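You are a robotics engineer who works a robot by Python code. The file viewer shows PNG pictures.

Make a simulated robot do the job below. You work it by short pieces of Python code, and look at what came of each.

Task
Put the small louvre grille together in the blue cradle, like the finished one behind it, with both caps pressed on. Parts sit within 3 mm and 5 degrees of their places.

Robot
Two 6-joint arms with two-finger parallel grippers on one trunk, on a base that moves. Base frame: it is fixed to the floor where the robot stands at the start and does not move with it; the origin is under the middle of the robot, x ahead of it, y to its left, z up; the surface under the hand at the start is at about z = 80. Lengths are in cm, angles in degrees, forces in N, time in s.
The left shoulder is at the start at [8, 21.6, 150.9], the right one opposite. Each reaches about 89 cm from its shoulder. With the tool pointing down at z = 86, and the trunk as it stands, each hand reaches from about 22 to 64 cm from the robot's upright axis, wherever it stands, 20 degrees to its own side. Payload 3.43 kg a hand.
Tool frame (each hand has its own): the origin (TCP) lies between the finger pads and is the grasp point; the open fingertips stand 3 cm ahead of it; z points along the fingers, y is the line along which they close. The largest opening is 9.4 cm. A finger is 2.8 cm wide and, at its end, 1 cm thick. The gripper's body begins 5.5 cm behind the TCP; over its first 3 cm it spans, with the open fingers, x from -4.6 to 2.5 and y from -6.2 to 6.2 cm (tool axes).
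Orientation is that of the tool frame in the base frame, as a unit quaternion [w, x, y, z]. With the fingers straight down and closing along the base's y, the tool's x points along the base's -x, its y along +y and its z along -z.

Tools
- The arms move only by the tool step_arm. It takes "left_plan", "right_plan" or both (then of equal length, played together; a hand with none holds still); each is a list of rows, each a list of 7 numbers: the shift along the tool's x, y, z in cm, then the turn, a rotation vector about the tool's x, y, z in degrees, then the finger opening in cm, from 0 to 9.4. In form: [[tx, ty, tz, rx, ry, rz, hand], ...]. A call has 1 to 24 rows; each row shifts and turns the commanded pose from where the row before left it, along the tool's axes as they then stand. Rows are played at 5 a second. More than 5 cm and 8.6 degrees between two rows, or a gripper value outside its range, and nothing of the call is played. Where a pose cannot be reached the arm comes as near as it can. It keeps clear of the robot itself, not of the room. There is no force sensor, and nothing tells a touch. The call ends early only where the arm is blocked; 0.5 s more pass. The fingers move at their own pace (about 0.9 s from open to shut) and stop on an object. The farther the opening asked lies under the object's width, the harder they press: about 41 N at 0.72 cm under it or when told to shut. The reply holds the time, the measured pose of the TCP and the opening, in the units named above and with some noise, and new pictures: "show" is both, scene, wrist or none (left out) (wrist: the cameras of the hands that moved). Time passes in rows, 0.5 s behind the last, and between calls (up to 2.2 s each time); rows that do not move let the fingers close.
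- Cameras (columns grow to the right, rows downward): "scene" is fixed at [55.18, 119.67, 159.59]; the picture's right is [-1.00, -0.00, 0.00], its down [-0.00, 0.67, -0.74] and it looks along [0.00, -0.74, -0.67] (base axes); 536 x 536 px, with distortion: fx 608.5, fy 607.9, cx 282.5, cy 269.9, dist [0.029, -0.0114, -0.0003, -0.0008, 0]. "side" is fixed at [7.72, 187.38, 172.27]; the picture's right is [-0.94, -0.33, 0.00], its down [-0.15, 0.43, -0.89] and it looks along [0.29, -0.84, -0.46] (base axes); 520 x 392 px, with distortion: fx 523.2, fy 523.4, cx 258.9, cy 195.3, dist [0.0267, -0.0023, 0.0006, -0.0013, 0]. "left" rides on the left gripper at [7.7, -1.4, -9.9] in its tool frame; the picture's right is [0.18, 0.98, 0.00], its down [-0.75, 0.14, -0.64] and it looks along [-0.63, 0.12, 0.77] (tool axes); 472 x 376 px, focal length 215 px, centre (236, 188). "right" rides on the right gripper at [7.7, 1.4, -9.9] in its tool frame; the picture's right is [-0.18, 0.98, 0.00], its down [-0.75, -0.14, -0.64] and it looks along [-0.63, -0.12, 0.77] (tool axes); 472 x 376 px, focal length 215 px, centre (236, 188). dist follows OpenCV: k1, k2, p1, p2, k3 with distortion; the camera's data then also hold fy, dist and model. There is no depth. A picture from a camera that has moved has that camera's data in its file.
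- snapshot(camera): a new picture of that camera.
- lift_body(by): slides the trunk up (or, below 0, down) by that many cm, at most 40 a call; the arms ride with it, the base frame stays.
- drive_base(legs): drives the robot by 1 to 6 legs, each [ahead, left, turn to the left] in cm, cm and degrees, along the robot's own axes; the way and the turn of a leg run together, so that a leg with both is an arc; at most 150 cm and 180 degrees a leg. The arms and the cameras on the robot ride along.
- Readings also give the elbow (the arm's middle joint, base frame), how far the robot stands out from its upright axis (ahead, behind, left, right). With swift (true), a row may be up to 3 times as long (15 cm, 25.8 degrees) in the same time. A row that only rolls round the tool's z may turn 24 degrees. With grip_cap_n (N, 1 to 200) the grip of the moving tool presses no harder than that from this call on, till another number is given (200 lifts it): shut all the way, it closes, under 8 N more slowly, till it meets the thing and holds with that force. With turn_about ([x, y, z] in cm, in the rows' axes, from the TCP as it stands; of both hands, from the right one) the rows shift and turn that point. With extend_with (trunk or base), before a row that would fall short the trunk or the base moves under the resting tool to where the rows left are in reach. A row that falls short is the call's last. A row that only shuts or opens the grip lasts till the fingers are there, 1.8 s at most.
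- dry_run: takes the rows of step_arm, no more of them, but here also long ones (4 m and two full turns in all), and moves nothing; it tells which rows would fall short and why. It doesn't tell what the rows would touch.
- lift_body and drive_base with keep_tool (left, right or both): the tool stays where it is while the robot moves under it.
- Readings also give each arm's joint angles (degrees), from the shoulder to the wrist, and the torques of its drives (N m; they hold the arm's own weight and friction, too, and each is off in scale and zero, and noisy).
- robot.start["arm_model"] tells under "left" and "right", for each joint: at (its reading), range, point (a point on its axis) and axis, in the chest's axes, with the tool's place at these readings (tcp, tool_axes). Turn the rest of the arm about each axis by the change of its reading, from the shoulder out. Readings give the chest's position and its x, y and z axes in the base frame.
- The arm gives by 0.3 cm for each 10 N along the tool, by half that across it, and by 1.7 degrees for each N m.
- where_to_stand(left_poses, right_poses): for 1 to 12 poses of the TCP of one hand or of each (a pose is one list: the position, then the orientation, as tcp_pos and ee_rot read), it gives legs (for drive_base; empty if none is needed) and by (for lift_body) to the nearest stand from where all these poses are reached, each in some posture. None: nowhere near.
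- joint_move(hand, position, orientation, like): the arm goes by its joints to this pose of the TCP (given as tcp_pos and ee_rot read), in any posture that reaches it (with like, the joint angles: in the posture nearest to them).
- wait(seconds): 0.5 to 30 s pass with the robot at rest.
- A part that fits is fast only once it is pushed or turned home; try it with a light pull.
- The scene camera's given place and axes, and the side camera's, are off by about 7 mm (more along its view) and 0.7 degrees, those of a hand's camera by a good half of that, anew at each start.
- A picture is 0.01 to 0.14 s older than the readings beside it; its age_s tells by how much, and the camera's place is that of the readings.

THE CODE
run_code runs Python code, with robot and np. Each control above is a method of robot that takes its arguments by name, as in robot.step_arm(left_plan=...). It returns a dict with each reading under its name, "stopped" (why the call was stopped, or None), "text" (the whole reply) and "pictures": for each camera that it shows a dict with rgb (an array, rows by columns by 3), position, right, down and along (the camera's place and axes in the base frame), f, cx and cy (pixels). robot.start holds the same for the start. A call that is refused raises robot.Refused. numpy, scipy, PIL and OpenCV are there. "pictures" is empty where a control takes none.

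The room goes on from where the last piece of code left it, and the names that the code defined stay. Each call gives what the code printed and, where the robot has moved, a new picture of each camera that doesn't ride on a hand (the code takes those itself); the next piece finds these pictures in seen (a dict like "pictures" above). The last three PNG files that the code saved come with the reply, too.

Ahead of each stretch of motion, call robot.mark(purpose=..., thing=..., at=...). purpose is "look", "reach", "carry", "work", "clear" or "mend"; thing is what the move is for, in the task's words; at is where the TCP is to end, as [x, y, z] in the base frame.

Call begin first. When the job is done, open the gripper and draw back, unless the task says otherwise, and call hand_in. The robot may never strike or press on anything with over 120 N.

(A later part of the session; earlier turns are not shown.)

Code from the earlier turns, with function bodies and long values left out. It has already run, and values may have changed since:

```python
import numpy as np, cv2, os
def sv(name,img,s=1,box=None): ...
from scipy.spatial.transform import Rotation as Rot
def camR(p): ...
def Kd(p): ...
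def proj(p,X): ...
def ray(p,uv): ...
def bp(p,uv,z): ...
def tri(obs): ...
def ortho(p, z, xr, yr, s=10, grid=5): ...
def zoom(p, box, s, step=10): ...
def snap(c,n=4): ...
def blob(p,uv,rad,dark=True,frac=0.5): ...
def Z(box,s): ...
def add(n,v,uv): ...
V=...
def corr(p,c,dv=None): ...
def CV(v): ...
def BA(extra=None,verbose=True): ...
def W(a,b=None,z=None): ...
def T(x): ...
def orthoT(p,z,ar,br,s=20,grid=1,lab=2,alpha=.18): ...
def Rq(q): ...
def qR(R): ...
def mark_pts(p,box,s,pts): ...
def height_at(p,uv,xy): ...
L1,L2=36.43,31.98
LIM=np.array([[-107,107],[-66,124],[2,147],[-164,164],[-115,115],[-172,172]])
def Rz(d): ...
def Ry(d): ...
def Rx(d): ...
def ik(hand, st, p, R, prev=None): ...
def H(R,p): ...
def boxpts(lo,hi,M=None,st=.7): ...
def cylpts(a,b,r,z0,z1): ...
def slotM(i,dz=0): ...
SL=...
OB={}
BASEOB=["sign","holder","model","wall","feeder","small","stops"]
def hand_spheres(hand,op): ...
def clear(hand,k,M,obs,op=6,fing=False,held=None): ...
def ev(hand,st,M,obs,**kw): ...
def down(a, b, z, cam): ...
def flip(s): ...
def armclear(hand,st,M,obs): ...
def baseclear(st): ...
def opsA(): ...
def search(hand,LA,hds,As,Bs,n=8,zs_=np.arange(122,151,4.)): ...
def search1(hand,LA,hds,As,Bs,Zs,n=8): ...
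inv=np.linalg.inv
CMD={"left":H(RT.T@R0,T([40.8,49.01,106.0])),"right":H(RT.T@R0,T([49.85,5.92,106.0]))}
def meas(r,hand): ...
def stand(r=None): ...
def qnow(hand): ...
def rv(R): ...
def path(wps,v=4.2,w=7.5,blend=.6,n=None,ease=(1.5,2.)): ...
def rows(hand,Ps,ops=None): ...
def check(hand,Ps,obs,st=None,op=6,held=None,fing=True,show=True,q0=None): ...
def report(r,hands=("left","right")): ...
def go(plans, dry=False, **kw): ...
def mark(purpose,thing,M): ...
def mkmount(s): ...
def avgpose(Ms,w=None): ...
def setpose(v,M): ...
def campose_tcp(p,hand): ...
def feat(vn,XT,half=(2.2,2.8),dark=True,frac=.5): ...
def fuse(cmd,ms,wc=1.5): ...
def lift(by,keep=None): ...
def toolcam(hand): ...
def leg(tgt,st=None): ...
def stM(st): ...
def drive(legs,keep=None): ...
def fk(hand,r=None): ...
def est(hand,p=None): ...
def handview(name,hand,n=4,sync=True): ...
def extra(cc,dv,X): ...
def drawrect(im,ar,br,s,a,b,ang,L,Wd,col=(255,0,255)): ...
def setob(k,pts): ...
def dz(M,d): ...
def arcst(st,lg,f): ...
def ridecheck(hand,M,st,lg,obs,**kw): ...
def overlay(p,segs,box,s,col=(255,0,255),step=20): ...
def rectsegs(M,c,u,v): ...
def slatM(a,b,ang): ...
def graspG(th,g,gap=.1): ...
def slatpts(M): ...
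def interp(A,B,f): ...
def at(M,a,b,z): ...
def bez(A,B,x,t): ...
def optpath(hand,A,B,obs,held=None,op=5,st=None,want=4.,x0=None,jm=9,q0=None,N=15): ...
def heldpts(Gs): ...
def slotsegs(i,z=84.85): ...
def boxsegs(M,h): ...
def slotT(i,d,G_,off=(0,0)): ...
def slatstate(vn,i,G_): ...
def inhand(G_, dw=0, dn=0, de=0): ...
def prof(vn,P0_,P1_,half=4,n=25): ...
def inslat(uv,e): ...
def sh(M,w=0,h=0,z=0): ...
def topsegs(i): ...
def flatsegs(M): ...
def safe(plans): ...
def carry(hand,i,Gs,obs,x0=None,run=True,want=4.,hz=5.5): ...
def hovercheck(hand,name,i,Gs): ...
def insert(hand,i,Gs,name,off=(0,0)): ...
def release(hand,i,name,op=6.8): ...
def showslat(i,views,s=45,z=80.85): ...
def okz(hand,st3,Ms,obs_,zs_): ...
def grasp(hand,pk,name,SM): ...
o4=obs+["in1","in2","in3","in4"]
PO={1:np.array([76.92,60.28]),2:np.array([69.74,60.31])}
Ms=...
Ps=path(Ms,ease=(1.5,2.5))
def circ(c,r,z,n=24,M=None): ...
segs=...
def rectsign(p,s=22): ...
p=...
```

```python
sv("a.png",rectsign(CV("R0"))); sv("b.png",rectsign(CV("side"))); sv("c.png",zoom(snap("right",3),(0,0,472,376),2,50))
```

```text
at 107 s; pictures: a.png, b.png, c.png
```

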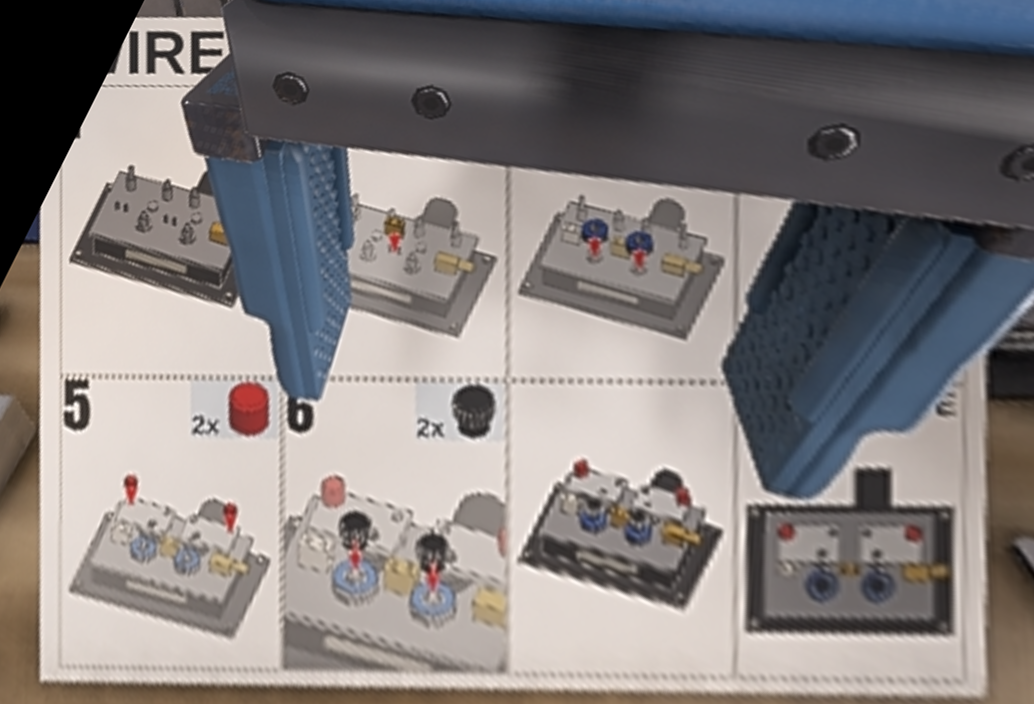

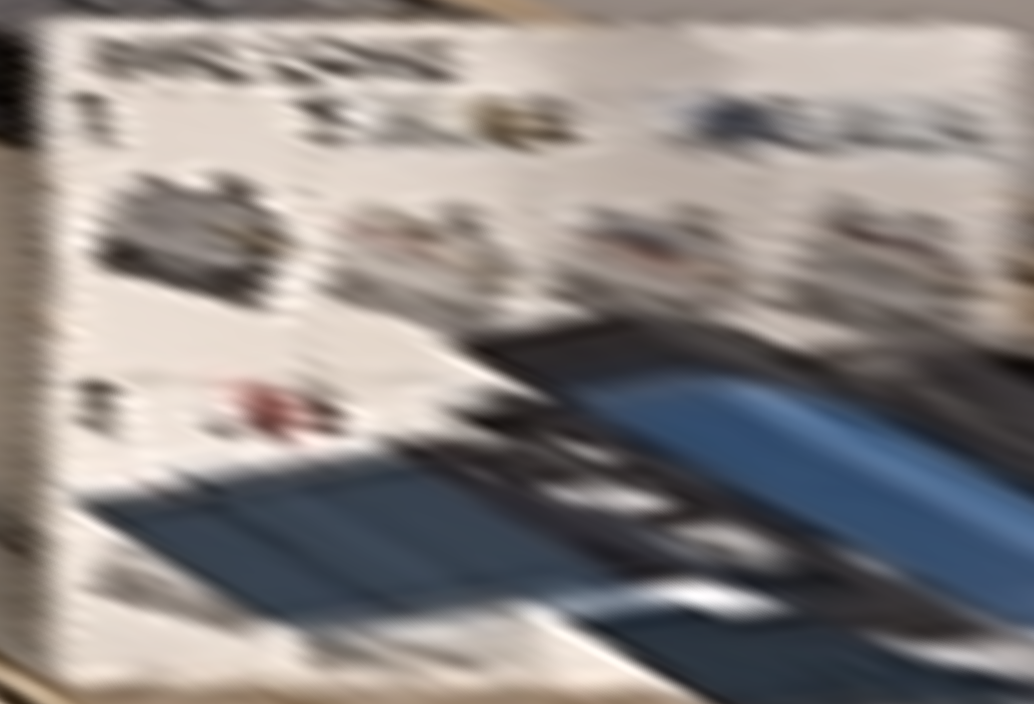

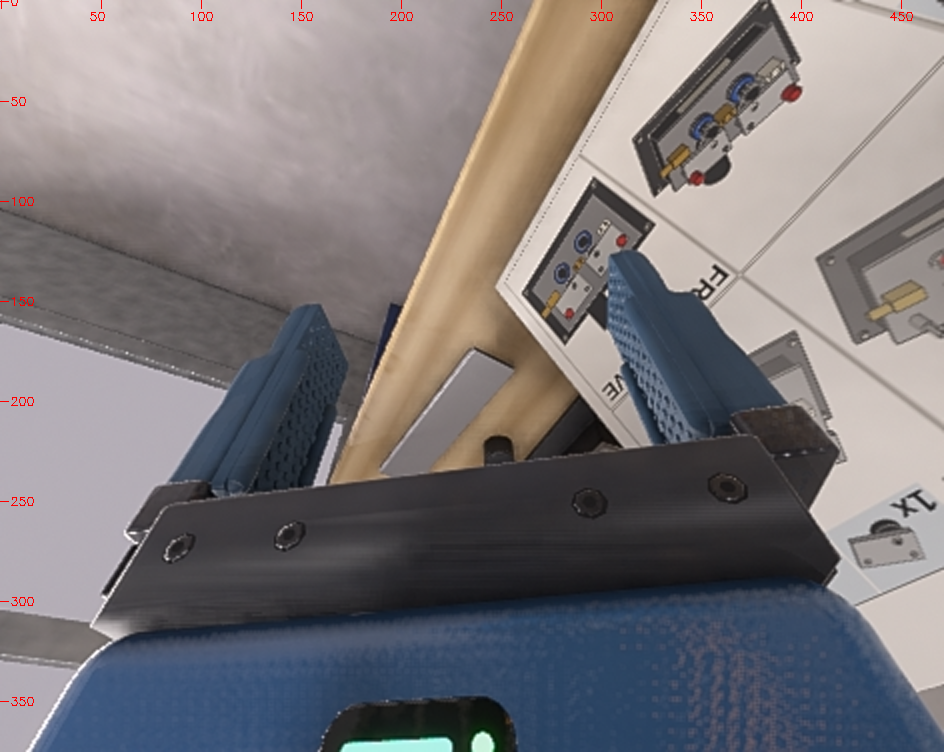

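```python
pk=down(PO[1][0]+.03,PO[1][1]-.02,100,90); HL=np.array([79.85,46.82])
Ps=path([CMD["left"],dz(pk,4.5),pk],v=2.4,blend=.5,ease=(1,2))
up=dz(pk,6.3); hv=down(*HL,105.8,90)
Pc=path([pk,dz(pk,3),up,dz(hv,.7),hv],v=2.6,blend=.35,ease=(1.5,2))
print(len(Ps),len(Pc))
ob=[o for o in o4 if o!="post1"]
check("left",Ps+Pc,ob,op=5,show=False)
safe({"left":(Ps+Pc,5)})
mark("reach","post",pk)
r=go({"left":(Ps+[pk],[5]*(len(Ps)-2)+[4.4,4.0,0])}); print(r["left_joint torques"])
p=handview("L35","left")
sv("a.png",overlay(p,circ(PO[1],1.2,103.2)+circ(PO[2],1.2,103.2)+circ(PO[1],1.2,85.6)+circ(HL,1.25,84.85),(100,40,380,260),4))
```

```text
6 10
left rows 16 clear (1.5, 'post2', 'fing', 4) joint margin 9 maxD 63.4 max dq 4
left T [ 76.88  60.23 100.1 ] meas-cmd [-0.07 -0.03  0.1 ] [-0.09 -0.07  0.11] grip 2.43 q [  5.3  34.   59.2   0.1 -93.1 -95.2]
t 109.4 stand [ 13.95  33.53   0.05 150.58]
[-0.11, 18.96, 1.47, 6.25, -0.06, 0.25, -0.25]
left est [ 76.93  60.27 100.14] spread [[-0.05, -0.04, -0.04], [0.03, 0.08, -0.01], [0.02, -0.06, 0.07]] [[0.01, 0.02, -0.01], [-0.02, -0.01, 0.0], [0.02, -0.02, 0.02]]
L35 est-cmd [-0.02  0.01  0.14] [-0.1  -0.09  0.13]
at 109 s; pictures: scene, side, a.png
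```

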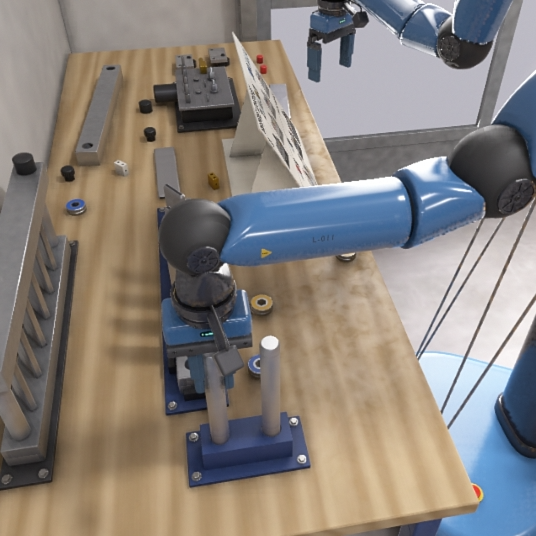

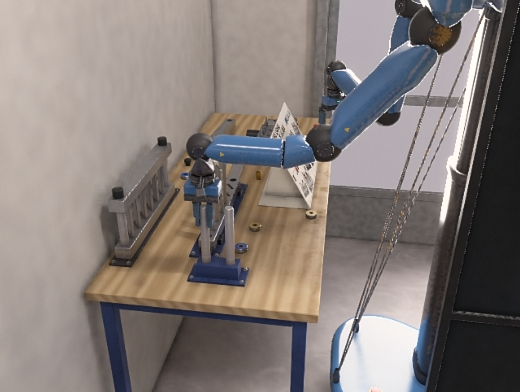

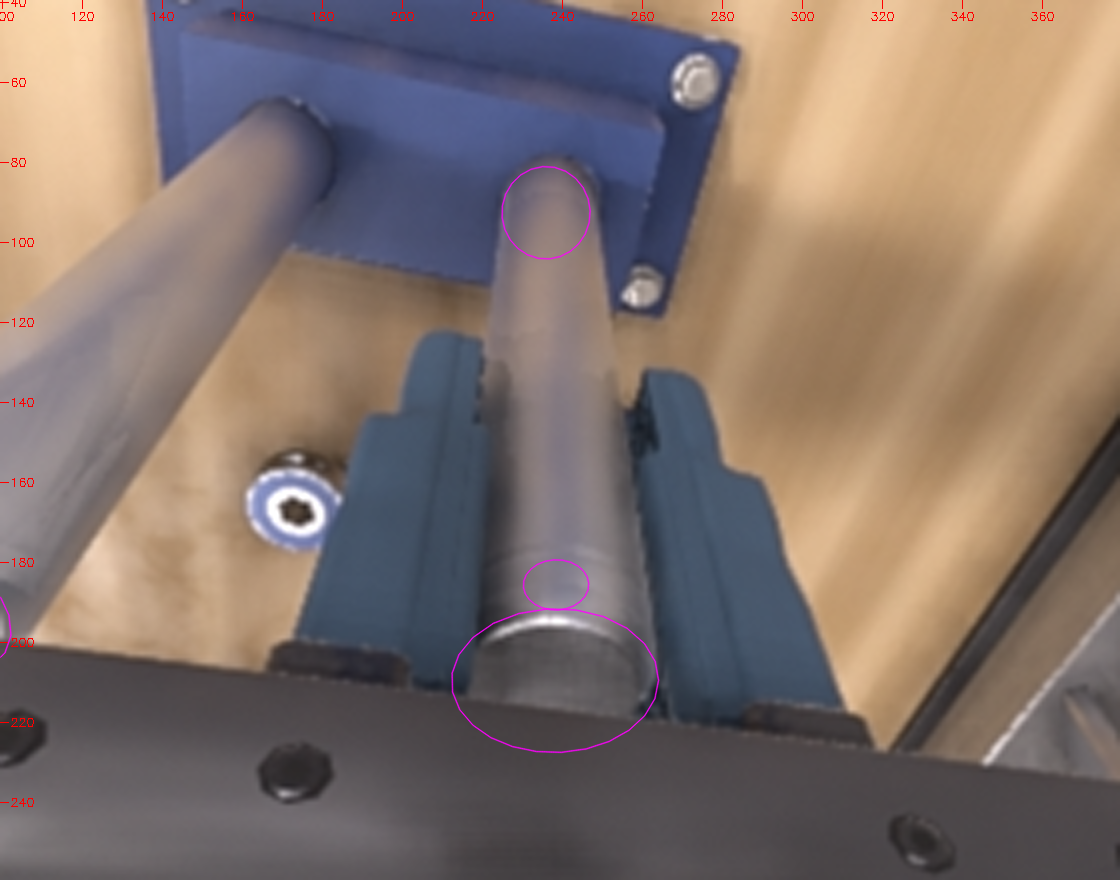

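```python
A=CMD["left"].copy(); hv=down(*HL,105.8,90)
Pc=path([A,dz(A,3),dz(A,6.6),dz(hv,1.0),hv],v=2.4,blend=.25,ease=(1.5,2))
for M in Pc: print(M[:3,3].round(2))
safe({"left":(Pc,0)})
ok=all(np.hypot(*(M[:2,3]-A[:2,3]))<.12 for M in Pc if M[2,3]<105.3); print(ok)
if ok:
    mark("carry","post",down(*HL,100,90))
    r=go({"left":(Pc,0)}); print(r["left_joint torques"])
    p=handview("L36","left"); V["S36"]=dict(snap("scene",4),cam="scene"); V["D36"]=dict(snap("side",4),cam="side")
    Gp=inv(V["L35"]["tcp"])@H(np.eye(3),[PO[1][0],PO[1][1],80.8]); Mp=V["L36"]["tcp"]@Gp; print(Mp[:3,3].round(2))
    segs=circ((0,0),1.2,0,M=Mp)+circ(HL,1.25,84.85)
    sv("a.png",overlay(p,segs,(190,50,290,150),10)); 
    u=proj(CV("S36"),W(np.r_[HL,86])).astype(int); sv("b.png",overlay(CV("S36"),segs,(u[0]-40,u[1]-40,u[0]+40,u[1]+40),12))
    u=proj(CV("D36"),W(np.r_[HL,86])).astype(int); sv("c.png",overlay(CV("D36"),segs,(u[0]-30,u[1]-30,u[0]+30,u[1]+30),14))
```

```text
[ 76.93  60.27 100.92]
[ 76.93  60.27 103.04]
[ 76.93  60.26 105.34]
[ 77.12  59.36 106.73]
[ 77.61  57.12 106.75]
[ 78.1   54.87 106.76]
[ 78.59  52.62 106.77]
[ 79.08  50.37 106.78]
[ 79.57  48.12 106.79]
[ 79.83  46.91 106.3 ]
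[ 79.85  46.82 105.8 ]
True
left T [ 79.71  46.71 105.68] meas-cmd [-0.14 -0.11 -0.12] [-0.09 -0.07  0.11] grip 2.45 q [ -8.1  40.7  57.1   0.1 -97.6 -81.7]
t 112.0 stand [ 13.94  33.55   0.05 150.55]
[0.26, 20.81, 1.49, 7.49, 0.07, 0.12, -0.33]
left est [ 79.77  46.84 105.66] spread [[-0.05, -0.13, 0.02], [0.04, 0.1, 0.0], [0.01, 0.04, -0.03]] [[0.03, 0.03, -0.01], [-0.03, 0.01, -0.07], [-0.01, -0.07, 0.12]]
L36 est-cmd [-0.08  0.02 -0.14] [-0.12 -0.11  0.12]
[79.77 46.85 86.32]
at 112 s; pictures: scene, side, a.png, b.png, c.png
```

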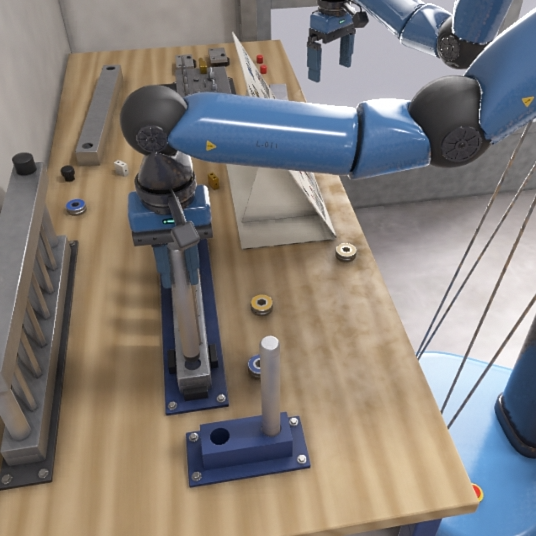

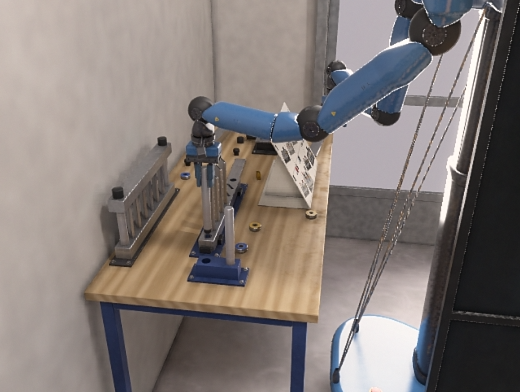

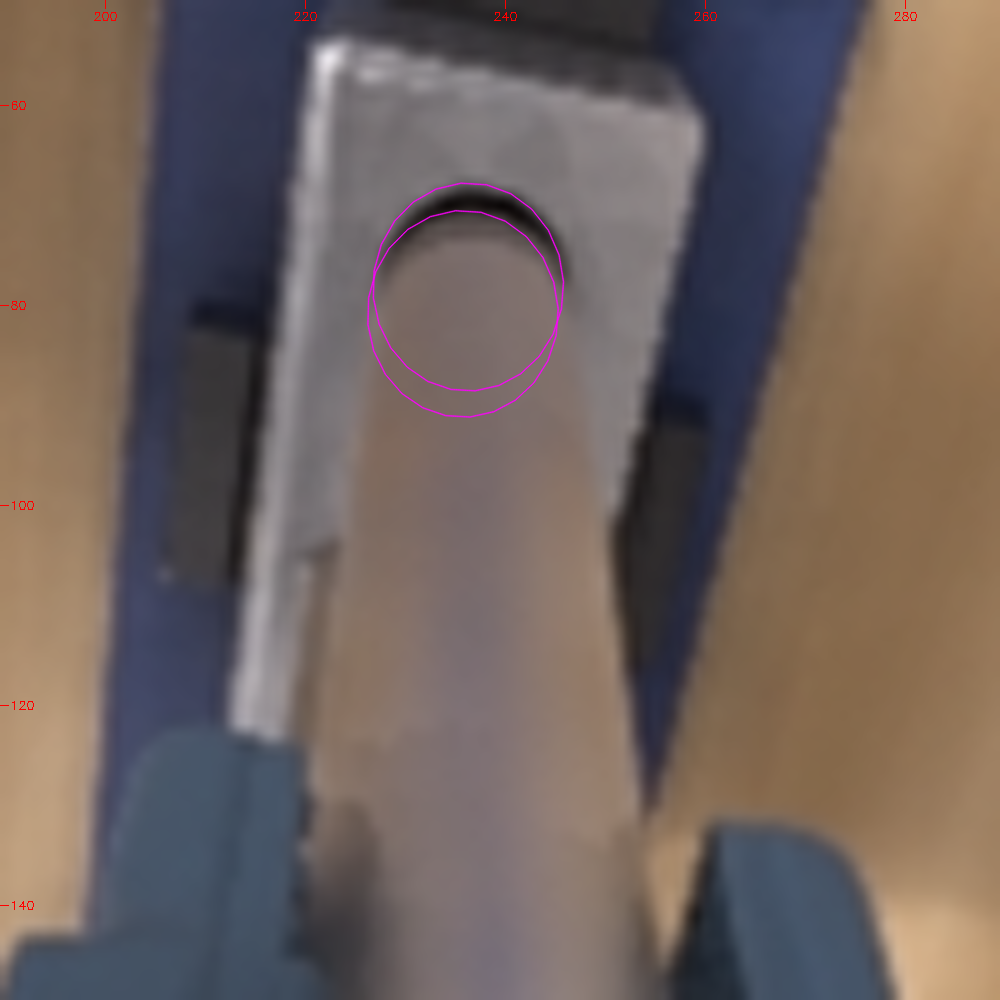

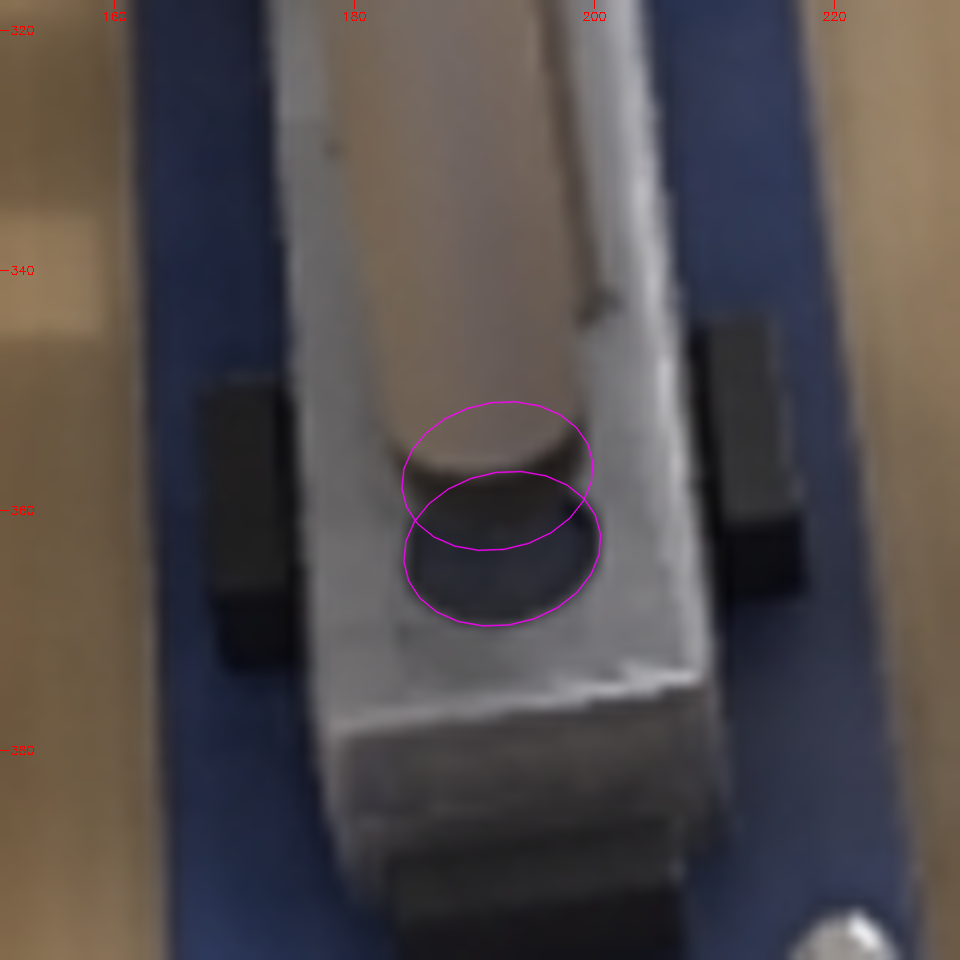

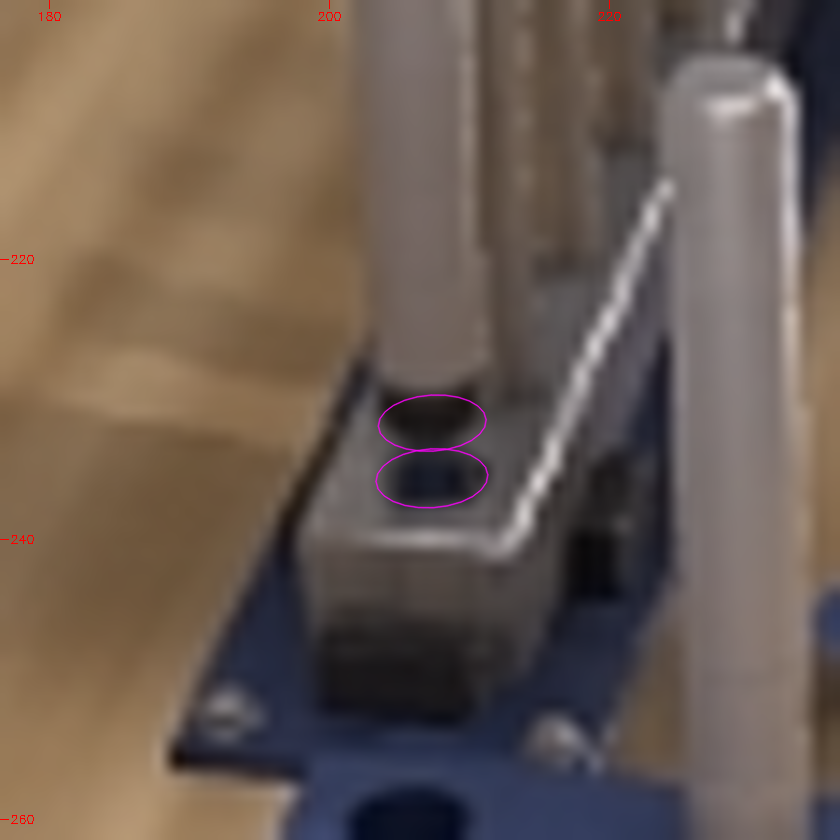

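```python
A=CMD["left"].copy(); B1=down(79.78,46.83,101.6,90); B2=down(79.78,46.83,100.1,90)
Ps=path([A,B1],v=1.1,ease=(1,1)); P2=path([B1,B2],v=.8,ease=(.5,1.5)); safe({"left":(Ps+P2,0)})
r=go({"left":(Ps,0)}); print(r["left_joint torques"]); M=est("left")
if M[2,3]-B1[2,3]<.3:
    r=go({"left":(P2,0)}); print(r["left_joint torques"])
p=handview("L37","left",sync=False); V["S37"]=dict(snap("scene",4),cam="scene")
Mp=V["L37"]["tcp"]@Gp; segs=circ((0,0),1.2,0,M=Mp)+circ(HL,1.25,84.85)+circ((0,0),1.2,22.4,M=Mp)
sv("a.png",overlay(p,segs,(160,50,320,230),6))
```

```text
left T [ 79.86  46.74 101.73] meas-cmd [ 0.08 -0.09  0.13] [-0.16  0.01 -0.37] grip 2.45 q [ -8.1  41.3  48.8   0.1 -90.1 -82.3]
t 113.3 stand [ 13.93  33.45   0.04 150.65]
[1.17, 21.02, 1.62, 6.39, -0.4, -0.36, -0.31]
left est [ 79.86  46.73 101.73] spread [[0.0, 0.01, 0.0], [0.07, -0.04, 0.0], [-0.1, 0.05, -0.01]] [[-0.05, 0.04, -0.03], [0.02, -0.08, 0.04], [0.04, 0.06, -0.02]]
left T [ 79.91  46.83 100.19] meas-cmd [ 0.13 -0.    0.09] [ 0.09  0.07 -0.3 ] grip 2.45 q [ -8.2  42.3  44.4  -0.1 -86.8 -82.2]
t 114.7 stand [ 13.92  33.47   0.04 150.65]
[1.26, 20.75, 1.36, 6.77, -0.28, -0.05, -0.29]
left est [ 79.92  46.85 100.22] spread [[-0.02, -0.02, -0.03], [0.06, 0.08, -0.03], [-0.06, -0.09, 0.09]] [[-0.0, -0.02, 0.01], [-0.03, 0.02, 0.02], [0.04, 0.01, -0.05]]
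L37 est-cmd [0.14 0.02 0.12] [ 0.09  0.1  -0.31]
at 115 s; pictures: scene, side, a.png
```

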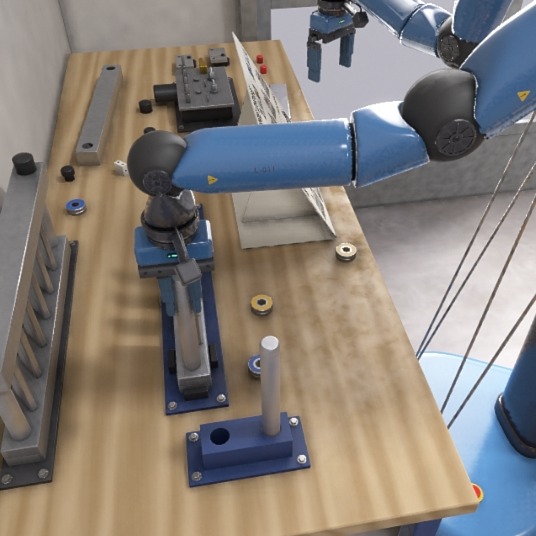

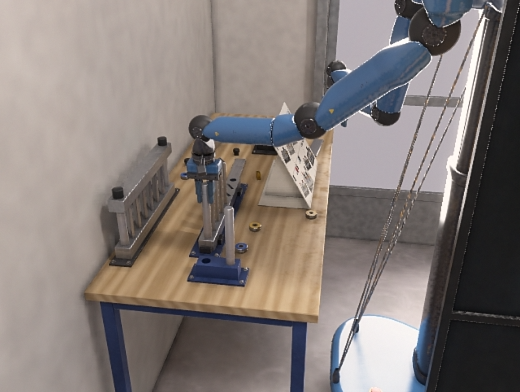

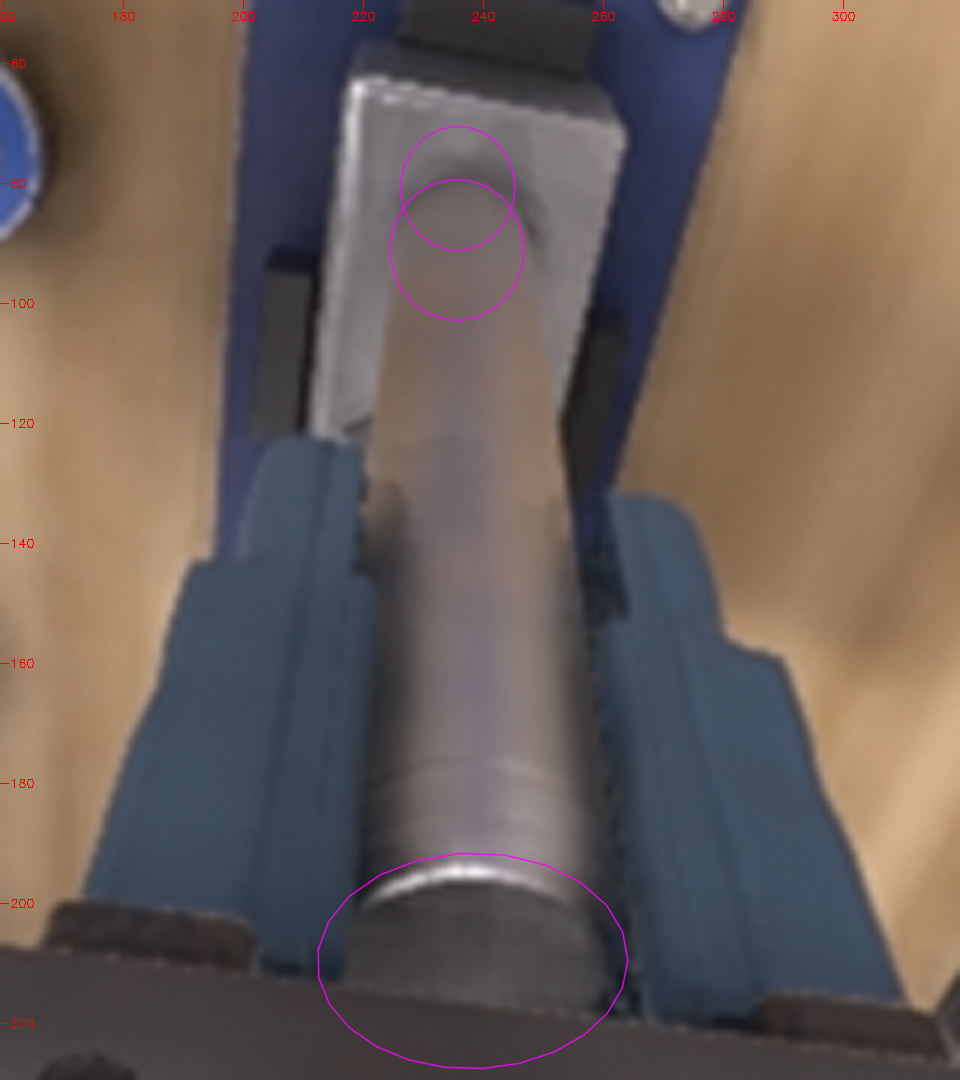

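```python
mark("work","post",down(*HL,99.8,90))
B3=down(79.82,46.84,99.65,90); Ps=path([CMD["left"],B3],n=2,ease=(.3,1))
r=go({"left":(Ps,0)}); print(r["left_joint torques"])
p=handview("L38","left",sync=False)
Mp=V["L38"]["tcp"]@Gp; print(Mp[:3,3]); segs=circ((0,0),1.2,0,M=Mp)+circ(HL,1.25,84.85)+circ((0,0),1.2,22.4,M=Mp)
sv("a.png",overlay(p,segs,(160,50,320,230),6))
```

```text
left T [ 79.88  46.85 100.16] meas-cmd [0.06 0.01 0.51] [ 0.   0.  -0.3] grip 2.45 q [ -8.1  42.5  43.6   0.  -86.2 -82.3]
t 115.3 stand [ 13.66  33.44   0.04 150.56]
[1.19, 16.87, 1.59, 5.04, -0.47, -0.01, -0.28]
left est [ 79.86  46.87 100.14] spread [[0.02, -0.03, 0.02], [0.1, 0.08, 0.03], [-0.16, -0.07, -0.07]] [[-0.0, -0.02, 0.01], [-0.03, -0.0, 0.02], [0.04, 0.03, -0.04]]
L38 est-cmd [0.04 0.03 0.49] [ 0.    0.02 -0.31]
[79.8188798  46.92140746 80.80384762]
at 115 s; pictures: scene, side, a.png
```

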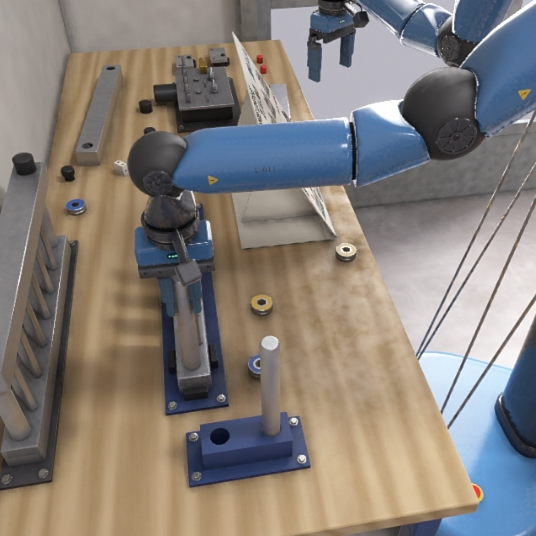

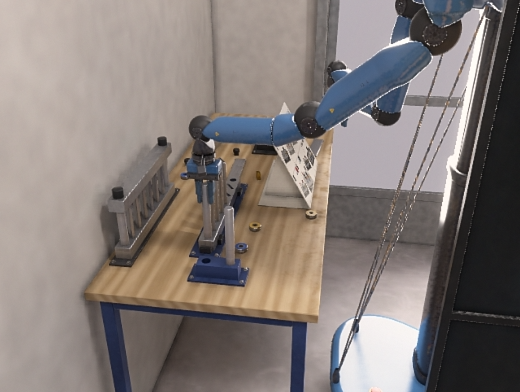

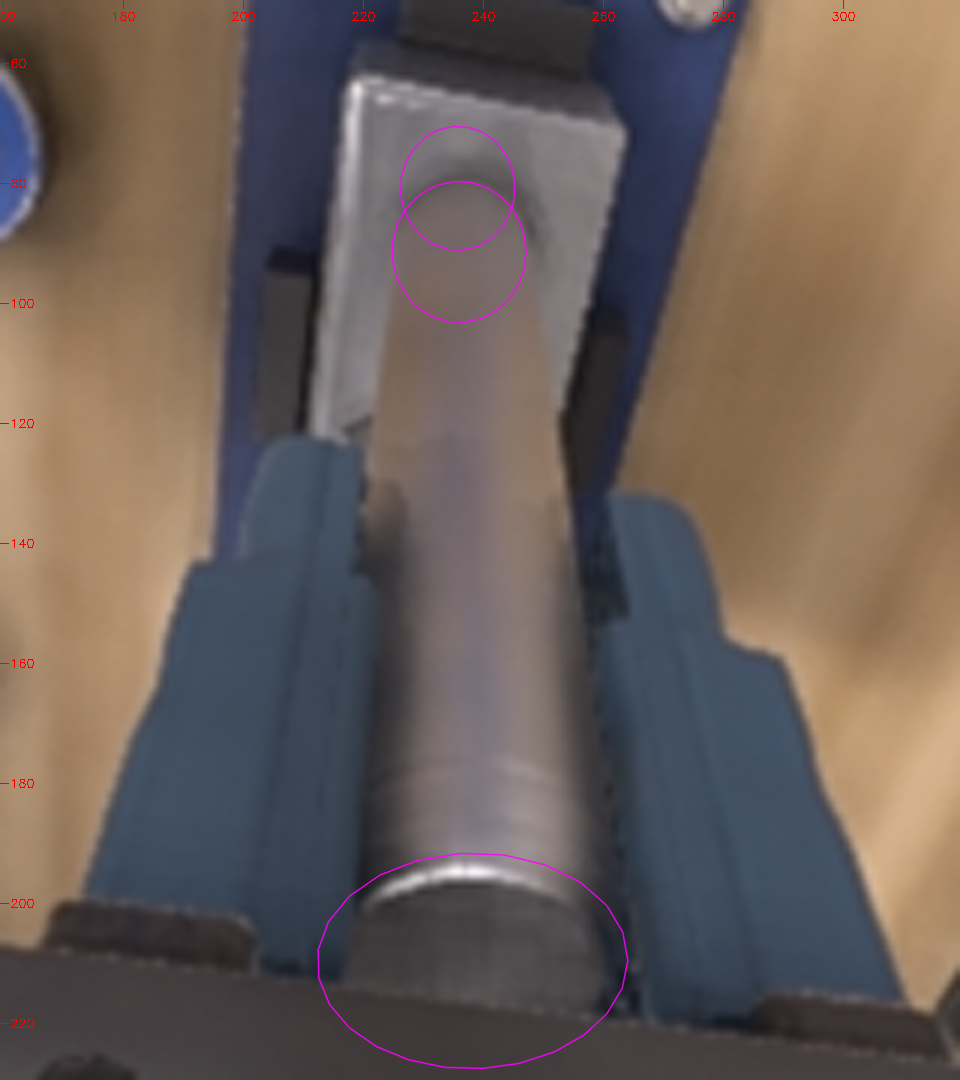

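```python
print(OB.keys(), SL, L1,L2, LIM)
HR=np.array([79.98,5.78])
o5=BASEOB+["rail","postL","in1","in2","in3","in4"]
def LAset(th):
    G_=graspG(th,8.0,.1)
    return dict(p6=[flip(6)@G_,dz(flip(6)@G_,3)],i5=[slotM(5,5.5)@G_,slotM(5,0)@G_],p5=[flip(5)@G_,dz(flip(5)@G_,3)],i6=[slotM(6,5.5)@G_,slotM(6,0)@G_])
zs_=np.array([126,130,134,138,142,146,150.5])
import time; t0=time.time()
res=[]
S=LAset(46)
for hd in (0,10,20,30,40):
  for a in (12,16,20,24):
    for bb in np.arange(-47,-15,4.):
        bc=baseclear((a,bb,hd))
        if bc<4: continue
        A={k:okz("right",(a,bb,hd),Ms,o5,zs_) for k,Ms in S.items()}
        A["post"]=okz("left",(a,bb,hd),[down(*HR,106,-90),down(*HR,100,-90)],o5,zs_)
        m={k:v.max() for k,v in A.items()}
        res.append((min(m.values()),(a,bb,hd),bc," ".join("%s:%.1f@%d-%d"%(k,m[k],zs_[v>min(m[k]-.5,3)].min(),zs_[v>min(m[k]-.5,3)].max()) for k,v in A.items()),min(v for k,v in m.items() if k!="post")))
for r_ in sorted(res,key=lambda r:-r[0])[:8]: print(r_[1:4])
print()
for r_ in sorted(res,key=lambda r:-r[4])[:8]: print(r_[1:4])
print(time.time()-t0)
```

```text
dict_keys(['sign', 'holder', 'post1', 'post2', 'model', 'wall', 'feeder', 'small', 'cap1', 'cap2', 'toprail', 'stops', 'rail', 'rail0', 'in1', 'flat1', 'in2', 'flat2', 'in3', 'flat3', 'in4', 'flat4', 'in5', 'flat5', 'in6', 'flat6', 'postL', 'postR']) {1: (47.62, 43.8, -90), 2: (93.34, 52.45, -81.0), 3: (93.87, 24.7, -88.25), 4: (91.3, 2.65, -89.0), 5: (82.3, -13.6, -88.7), 6: (51.2, -42.0, -96.8)} 36.43 31.98 [[-107  107]
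 [ -66  124]
 [   2  147]
 [-164  164]
 [-115  115]
 [-172  172]]
((16, np.float64(-23.0), 20), np.float64(17.3), 'p6:4.2@150-150 i5:4.0@138-142 p5:4.7@134-138 i6:4.1@142-150 post:4.8@138-138')
((20, np.float64(-19.0), 0), np.float64(10.3), 'p6:5.3@150-150 i5:3.8@134-138 p5:4.4@130-134 i6:3.7@142-146 post:3.8@150-150')
((20, np.float64(-23.0), 10), np.float64(12.1), 'p6:4.5@150-150 i5:3.7@138-138 p5:4.6@134-138 i6:4.1@142-150 post:6.5@150-150')
((16, np.float64(-23.0), 10), np.float64(16.1), 'p6:6.1@150-150 i5:3.6@130-134 p5:4.5@130-134 i6:4.1@138-146 post:6.2@142-146')
((16, np.float64(-19.0), 10), np.float64(16.1), 'p6:5.2@150-150 i5:4.0@138-142 p5:4.5@130-134 i6:3.6@150-150 post:5.9@146-146')
((20, np.float64(-19.0), 10), np.float64(12.1), 'p6:3.6@150-150 i5:4.0@138-146 p5:4.6@134-138 i6:4.1@142-150 post:6.2@150-150')
((16, np.float64(-19.0), 20), np.float64(17.3), 'p6:3.6@150-150 i5:4.0@142-150 p5:4.7@134-138 i6:3.5@150-150 post:4.5@138-138')
((20, np.float64(-23.0), 0), np.float64(10.3), 'p6:6.5@150-150 i5:3.4@130-130 p5:4.5@130-134 i6:4.0@138-142 post:4.0@150-150')

((12, np.float64(-31.0), 40), np.float64(19.5), 'p6:4.2@150-150 i5:4.0@138-142 p5:4.6@134-138 i6:4.1@142-150 post:-99.0@126-150')
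((16, np.float64(-23.0), 20), np.float64(17.3), 'p6:4.2@150-150 i5:4.0@138-142 p5:4.7@134-138 i6:4.1@142-150 post:4.8@138-138')
((24, np.float64(-19.0), 0), np.float64(6.3), 'p6:3.8@150-150 i5:4.0@138-146 p5:4.5@134-138 i6:4.1@142-150 post:1.9@150-150')
((20, np.float64(-19.0), 0), np.float64(10.3), 'p6:5.3@150-150 i5:3.8@134-138 p5:4.4@130-134 i6:3.7@142-146 post:3.8@150-150')
((12, np.float64(-27.0), 30), np.float64(20.2), 'p6:4.9@150-150 i5:3.7@134-138 p5:4.2@130-134 i6:4.1@142-146 post:-99.0@126-150')
((20, np.float64(-23.0), 10), np.float64(12.1), 'p6:4.5@150-150 i5:3.7@138-138 p5:4.6@134-138 i6:4.1@142-150 post:6.5@150-150')
((12, np.float64(-23.0), 30), np.float64(20.2), 'p6:4.2@150-150 i5:4.0@138-146 p5:4.2@130-134 i6:3.7@150-150 post:-99.0@126-150')
((16, np.float64(-23.0), 10), np.float64(16.1), 'p6:6.1@150-150 i5:3.6@130-134 p5:4.5@130-134 i6:4.1@138-146 post:6.2@142-146')
10.108879804611206
at 115 s; pictures: none, as the robot has not moved
```

```python
zs_=np.array([122,126,130,134,137,140,143,146,150.5])
res=[]
TRg=down(97.6,-42.4,84.0,-95.6)
for hd in (5,10,15,20,25,30):
  for a in (19,21,23,25):
    for bb in np.arange(-35,-16,3.):
        bc=baseclear((a,bb,hd))
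        if bc<4: continue
        A={k:okz("right",(a,bb,hd),Ms,o5,zs_) for k,Ms in S.items()}
        A["tr"]=okz("right",(a,bb,hd),[TRg,dz(TRg,6)],o5,zs_)
        A["post"]=np.maximum(okz("left",(a,bb,hd),[down(*HR,106,-90),down(*HR,100,-90)],o5,zs_),okz("left",(a,bb,hd),[down(*HR,106,90),down(*HR,100,90)],o5,zs_))
        m={k:v.max() for k,v in A.items()}
        res.append((min(m.values()),(a,float(bb),hd),float(bc)," ".join("%s:%.1f@%d-%d"%(k,m[k],zs_[v>min(m[k]-.5,3)].min(),zs_[v>min(m[k]-.5,3)].max()) for k,v in A.items())))
for r_ in sorted(res,key=lambda r:-r[0])[:12]: print(r_[1:4])
```

```text
((21, -23.0, 15), 12.1, 'p6:3.2@150-150 i5:4.0@140-146 p5:5.2@134-143 i6:4.1@143-150 tr:3.8@122-122 post:7.2@146-150')
((19, -23.0, 20), 14.3, 'p6:3.0@150-150 i5:4.0@140-146 p5:4.7@134-140 i6:4.1@143-150 tr:4.3@122-122 post:7.2@143-146')
((23, -20.0, 10), 9.1, 'p6:2.6@150-150 i5:4.0@140-146 p5:5.1@134-143 i6:4.1@143-150 tr:6.3@122-126 post:4.3@150-150')
((21, -20.0, 15), 12.1, 'p6:2.6@150-150 i5:4.0@140-150 p5:5.1@134-143 i6:4.1@143-150 tr:3.9@122-122 post:7.0@146-150')
((19, -20.0, 20), 14.3, 'p6:2.6@150-150 i5:4.0@140-150 p5:4.7@134-140 i6:4.1@143-150 tr:4.5@122-122 post:7.0@143-146')
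((19, -17.0, 20), 14.3, 'p6:2.4@150-150 i5:4.0@143-150 p5:4.7@134-140 i6:3.7@150-150 tr:4.9@122-122 post:6.9@143-146')
((21, -23.0, 20), 12.3, 'p6:2.3@150-150 i5:4.0@140-146 p5:5.0@134-143 i6:4.1@143-150 tr:4.8@126-126 post:9.0@146-150')
((21, -17.0, 15), 12.1, 'p6:2.3@150-150 i5:4.0@143-150 p5:5.1@134-143 i6:4.0@146-150 tr:4.2@122-122 post:7.0@146-150')
((25, -20.0, 5), 6.1, 'p6:2.7@150-150 i5:4.0@140-146 p5:5.1@134-143 i6:4.1@143-150 tr:6.0@122-126 post:2.3@150-150')
((19, -23.0, 25), 13.7, 'p6:2.3@150-150 i5:4.0@140-150 p5:5.0@134-143 i6:4.1@143-150 tr:5.4@126-126 post:4.9@140-140')
((23, -17.0, 10), 9.1, 'p6:2.3@150-150 i5:4.0@143-150 p5:5.1@134-143 i6:4.0@146-150 tr:3.7@122-122 post:4.3@150-150')
((25, -17.0, 5), 6.1, 'p6:2.3@150-150 i5:4.0@143-150 p5:5.1@134-143 i6:4.1@143-150 tr:6.2@122-126 post:2.2@150-150')
at 115 s; pictures: none, as the robot has not moved
```

```python
A=CMD["left"].copy(); A0=down(79.84,46.85,100.1,90)
hv2=down(*PO[2],106.8,90); pk2=down(*PO[2],100,90)
Pr=path([A0,dz(A0,4),dz(A0,7.4),dz(hv2,.6),hv2],v=2.8,blend=.3,ease=(1.5,2))
o5p=o5+["post2"]
check("left",Pr,o5p,op=5)
go({"left":([A0]+Pr+path([hv2,pk2],n=4),5)},dry=True)
S2=(21,-23,15); st=stand(); lg=leg(S2); print(lg)
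def tilt_out(a,b,z,cam,t,h):
    M=down(a,b,z,cam); M[:3,:3]=Rot.from_rotvec(-np.radians(t)*Rz(h)[:,1]).as_matrix()@M[:3,:3]; return M
postpts=np.array([[0,0,z] for z in np.linspace(3,19.3,12)])
for h,r_,z,t in[(35,50,110,20),(35,52,110,15),(40,50,110,25),(35,54,111,15),(30,52,110,20)]:
    M=tilt_out(21.9+r_*np.cos(np.radians(h)),55.1+r_*np.sin(np.radians(h)),z,h+85,t,h)
    print(h,r_,z,t,ev("left",st,M,o5,held=postpts,op=2.4),(M@[0,0,19.3,1]).round(1)); ridecheck("left",M,st,lg,o5,op=2.4,held=postpts)
G6=graspG(46,8.0,.1); p6=flip(6)@G6
for up in(8,12):
    Mr=stM(st)@inv(stM(S2+(st[3],)))@dz(p6,up); print(Mr[:3,3].round(1),ev("right",st,Mr,o5)); ridecheck("right",Mr,st,lg,o5+["cap2","flat6"],op=6.6)
ridecheck("right",CMD["right"],st,lg,o5,op=9.4)
```

```text
0 [ 79.8  46.8 101. ] [ -8.  42.  46.  -0. -88. -82.] (1.2, 'postL', 'fing')
1 [ 79.8  46.8 103.5] [ -8.  42.  51.  -0. -93. -82.] (1.2, 'postL', 'fing')
2 [ 79.8  46.9 106.1] [ -8.  42.  56.  -0. -98. -82.] (1.2, 'postL', 'fing')
3 [ 79.   47.9 107.5] [  -7.   40.   62.   -0. -102.  -83.] (1.4, 'postL', 'fing')
4 [ 77.4  50.1 107.5] [  -5.   36.   69.   -0. -105.  -85.] (1.7, 'postL', 'fing')
5 [ 75.8  52.2 107.5] [  -3.   33.   74.   -0. -107.  -87.] (3.4, 'postL', 'fing')
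6 [ 74.2  54.3 107.4] [  -1.   30.   79.   -0. -109.  -89.] (3.9, 'post2', 'fing')
7 [ 72.6  56.5 107.4] [   2.   27.   83.   -0. -111.  -92.] (1.9, 'post2', 'fing')
8 [ 71.   58.6 107.4] [   4.   25.   87.   -0. -112.  -94.] (1.3, 'post2', 'fing')
9 [ 70.   60.  107.1] [   6.   24.   89.   -0. -113.  -96.] (1.7, 'post2', 'fing')
10 [ 69.7  60.3 106.8] [   6.   23.   89.   -0. -112.  -96.] (1.7, 'post2', 'fing')
left rows 11 clear (1.2, 'postL', 'fing', 0) joint margin 2 maxD 65.6 max dq 6
every row is in reach
[-0.1, -57.1, 15.0]
35 50 110 20 {'q': array([ 35.,  16., 103.,  -0., -99., -95.]), 'D': np.float64(48.2), 'marg': 16, 'cl': (25.4, 'holder', 'held'), 'el': array([ 33.,  63., 117.])} [68.3 87.6 91.9  1. ]
left ride (8.2, 'holder', 'held', np.float64(0.5)) ends [ 55.5  38.3 110. ] base 12.0
35 52 110 15 {'q': array([  35.,   22.,   95.,   -0., -102.,  -95.]), 'D': np.float64(51.4), 'marg': 13, 'cl': (25.5, 'holder', 'held'), 'el': array([ 36.,  65., 118.])} [68.6 87.8 91.4  1. ]
left ride (7.6, 'holder', 'held', np.float64(0.6)) ends [ 56.8  39.9 110. ] base 12.0
40 50 110 25 {'q': array([ 40.,  14., 106.,  -0., -94., -95.]), 'D': np.float64(47.1), 'marg': 21, 'cl': (30.2, 'holder', 'held'), 'el': array([ 31.,  63., 116.])} [66.5 92.5 92.5  1. ]
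left ride (10.8, 'holder', 'held', np.float64(0.6)) ends [ 52.1  41.  110. ] base 12.0
35 54 111 15 {'q': array([  35.,   26.,   92.,   -0., -102.,  -95.]), 'D': np.float64(52.8), 'marg': 13, 'cl': (26.8, 'holder', 'held'), 'el': array([ 37.,  66., 120.])} [70.2 88.9 92.4  1. ]
left ride (7.6, 'holder', 'held', np.float64(0.6)) ends [ 58.1  41.4 111. ] base 12.0
30 52 110 20 {'q': array([ 30.,  19.,  99.,  -0., -98., -95.]), 'D': np.float64(50.1), 'marg': 17, 'cl': (22.3, 'holder', 'held'), 'el': array([ 35.,  63., 118.])} [72.6 84.4 91.9  1. ]
left ride (6.3, 'holder', 'held', np.float64(0.5)) ends [ 60.2  36.8 110. ] base 12.0
[34.5 -1.2 91.2] {'q': array([  75.,  -10.,   91.,   29., -117., -138.]), 'D': np.float64(53.0), 'marg': -2, 'cl': (16.6, 'sign', 'body'), 'el': array([ 21.,  15., 114.])}
right ride (7.1, 'cap2', 'fing', np.float64(0.9)) ends [ 50.2 -51.1  91.2] base 12.0
[34.5 -1.2 95.2] {'q': array([  75.,  -12.,  100.,   31., -123., -134.]), 'D': np.float64(49.7), 'marg': -8, 'cl': (18.6, 'sign', 'body'), 'el': array([ 21.,  16., 114.])}
right ride (9.3, 'sign', 'fing', np.float64(0.6)) ends [ 50.2 -51.1  95.2] base 12.0
right ride (7.0, 'sign', 'fing', np.float64(0.3)) ends [ 63.6 -65.9 101.7] base 12.0
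at 115 s; pictures: scene, side
```

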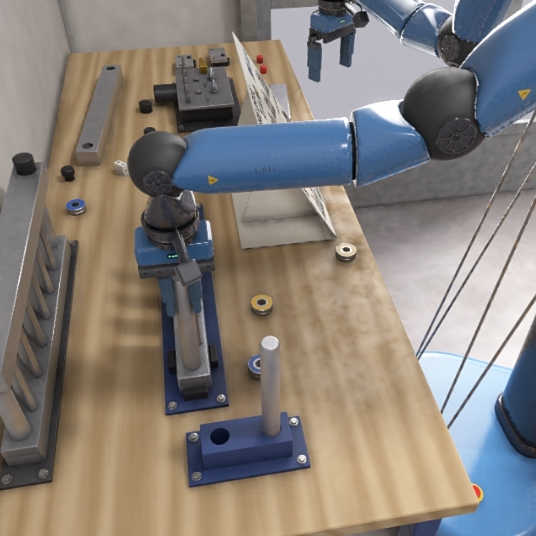

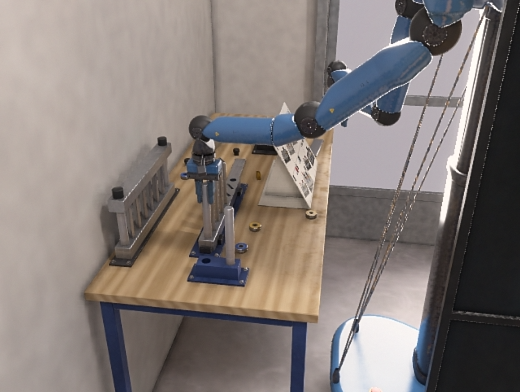

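```python
mark("clear","post",dz(A0,7.4))
pl={"left":([A0,A0]+Pr,[0]+[5]*(len(Pr)+1))}; safe(pl)
mark("reach","second post",pk2)
r=go(pl); print(r["left_joint torques"])
p=handview("L39","left")
sv("a.png",overlay(p,circ(PO[2],1.2,103.2)+circ(HL,1.2,103.2)+circ(HL,1.2,84.85),(120,40,400,260),4))
V["S39"]=dict(snap("scene",4),cam="scene"); u=proj(CV("S39"),W(np.r_[HL,94])).astype(int); sv("b.png",overlay(CV("S39"),circ(HL,1.2,103.2)+circ(HL,1.2,84.85),(u[0]-50,u[1]-70,u[0]+50,u[1]+70),7))
```

```text
left T [ 69.78  60.26 106.77] meas-cmd [ 0.04 -0.05 -0.03] [ 0.   0.  -0.3] grip 5.03 q [   6.2   22.8   89.9    0.  -112.8  -96.5]
t 118.8 stand [ 13.81  33.45   0.05 150.63]
[0.33, 15.62, 1.71, 6.4, -0.08, 0.26, -0.31]
left est [ 69.77  60.23 106.91] spread [[0.01, 0.03, -0.14], [0.1, -0.05, 0.06], [-0.16, 0.02, 0.11]] [[-0.02, -0.06, 0.02], [0.03, 0.03, -0.07], [-0.02, 0.05, 0.07]]
L39 est-cmd [ 0.03 -0.08  0.11] [ 0.02  0.06 -0.32]
at 119 s; pictures: scene, side, a.png, b.png
```

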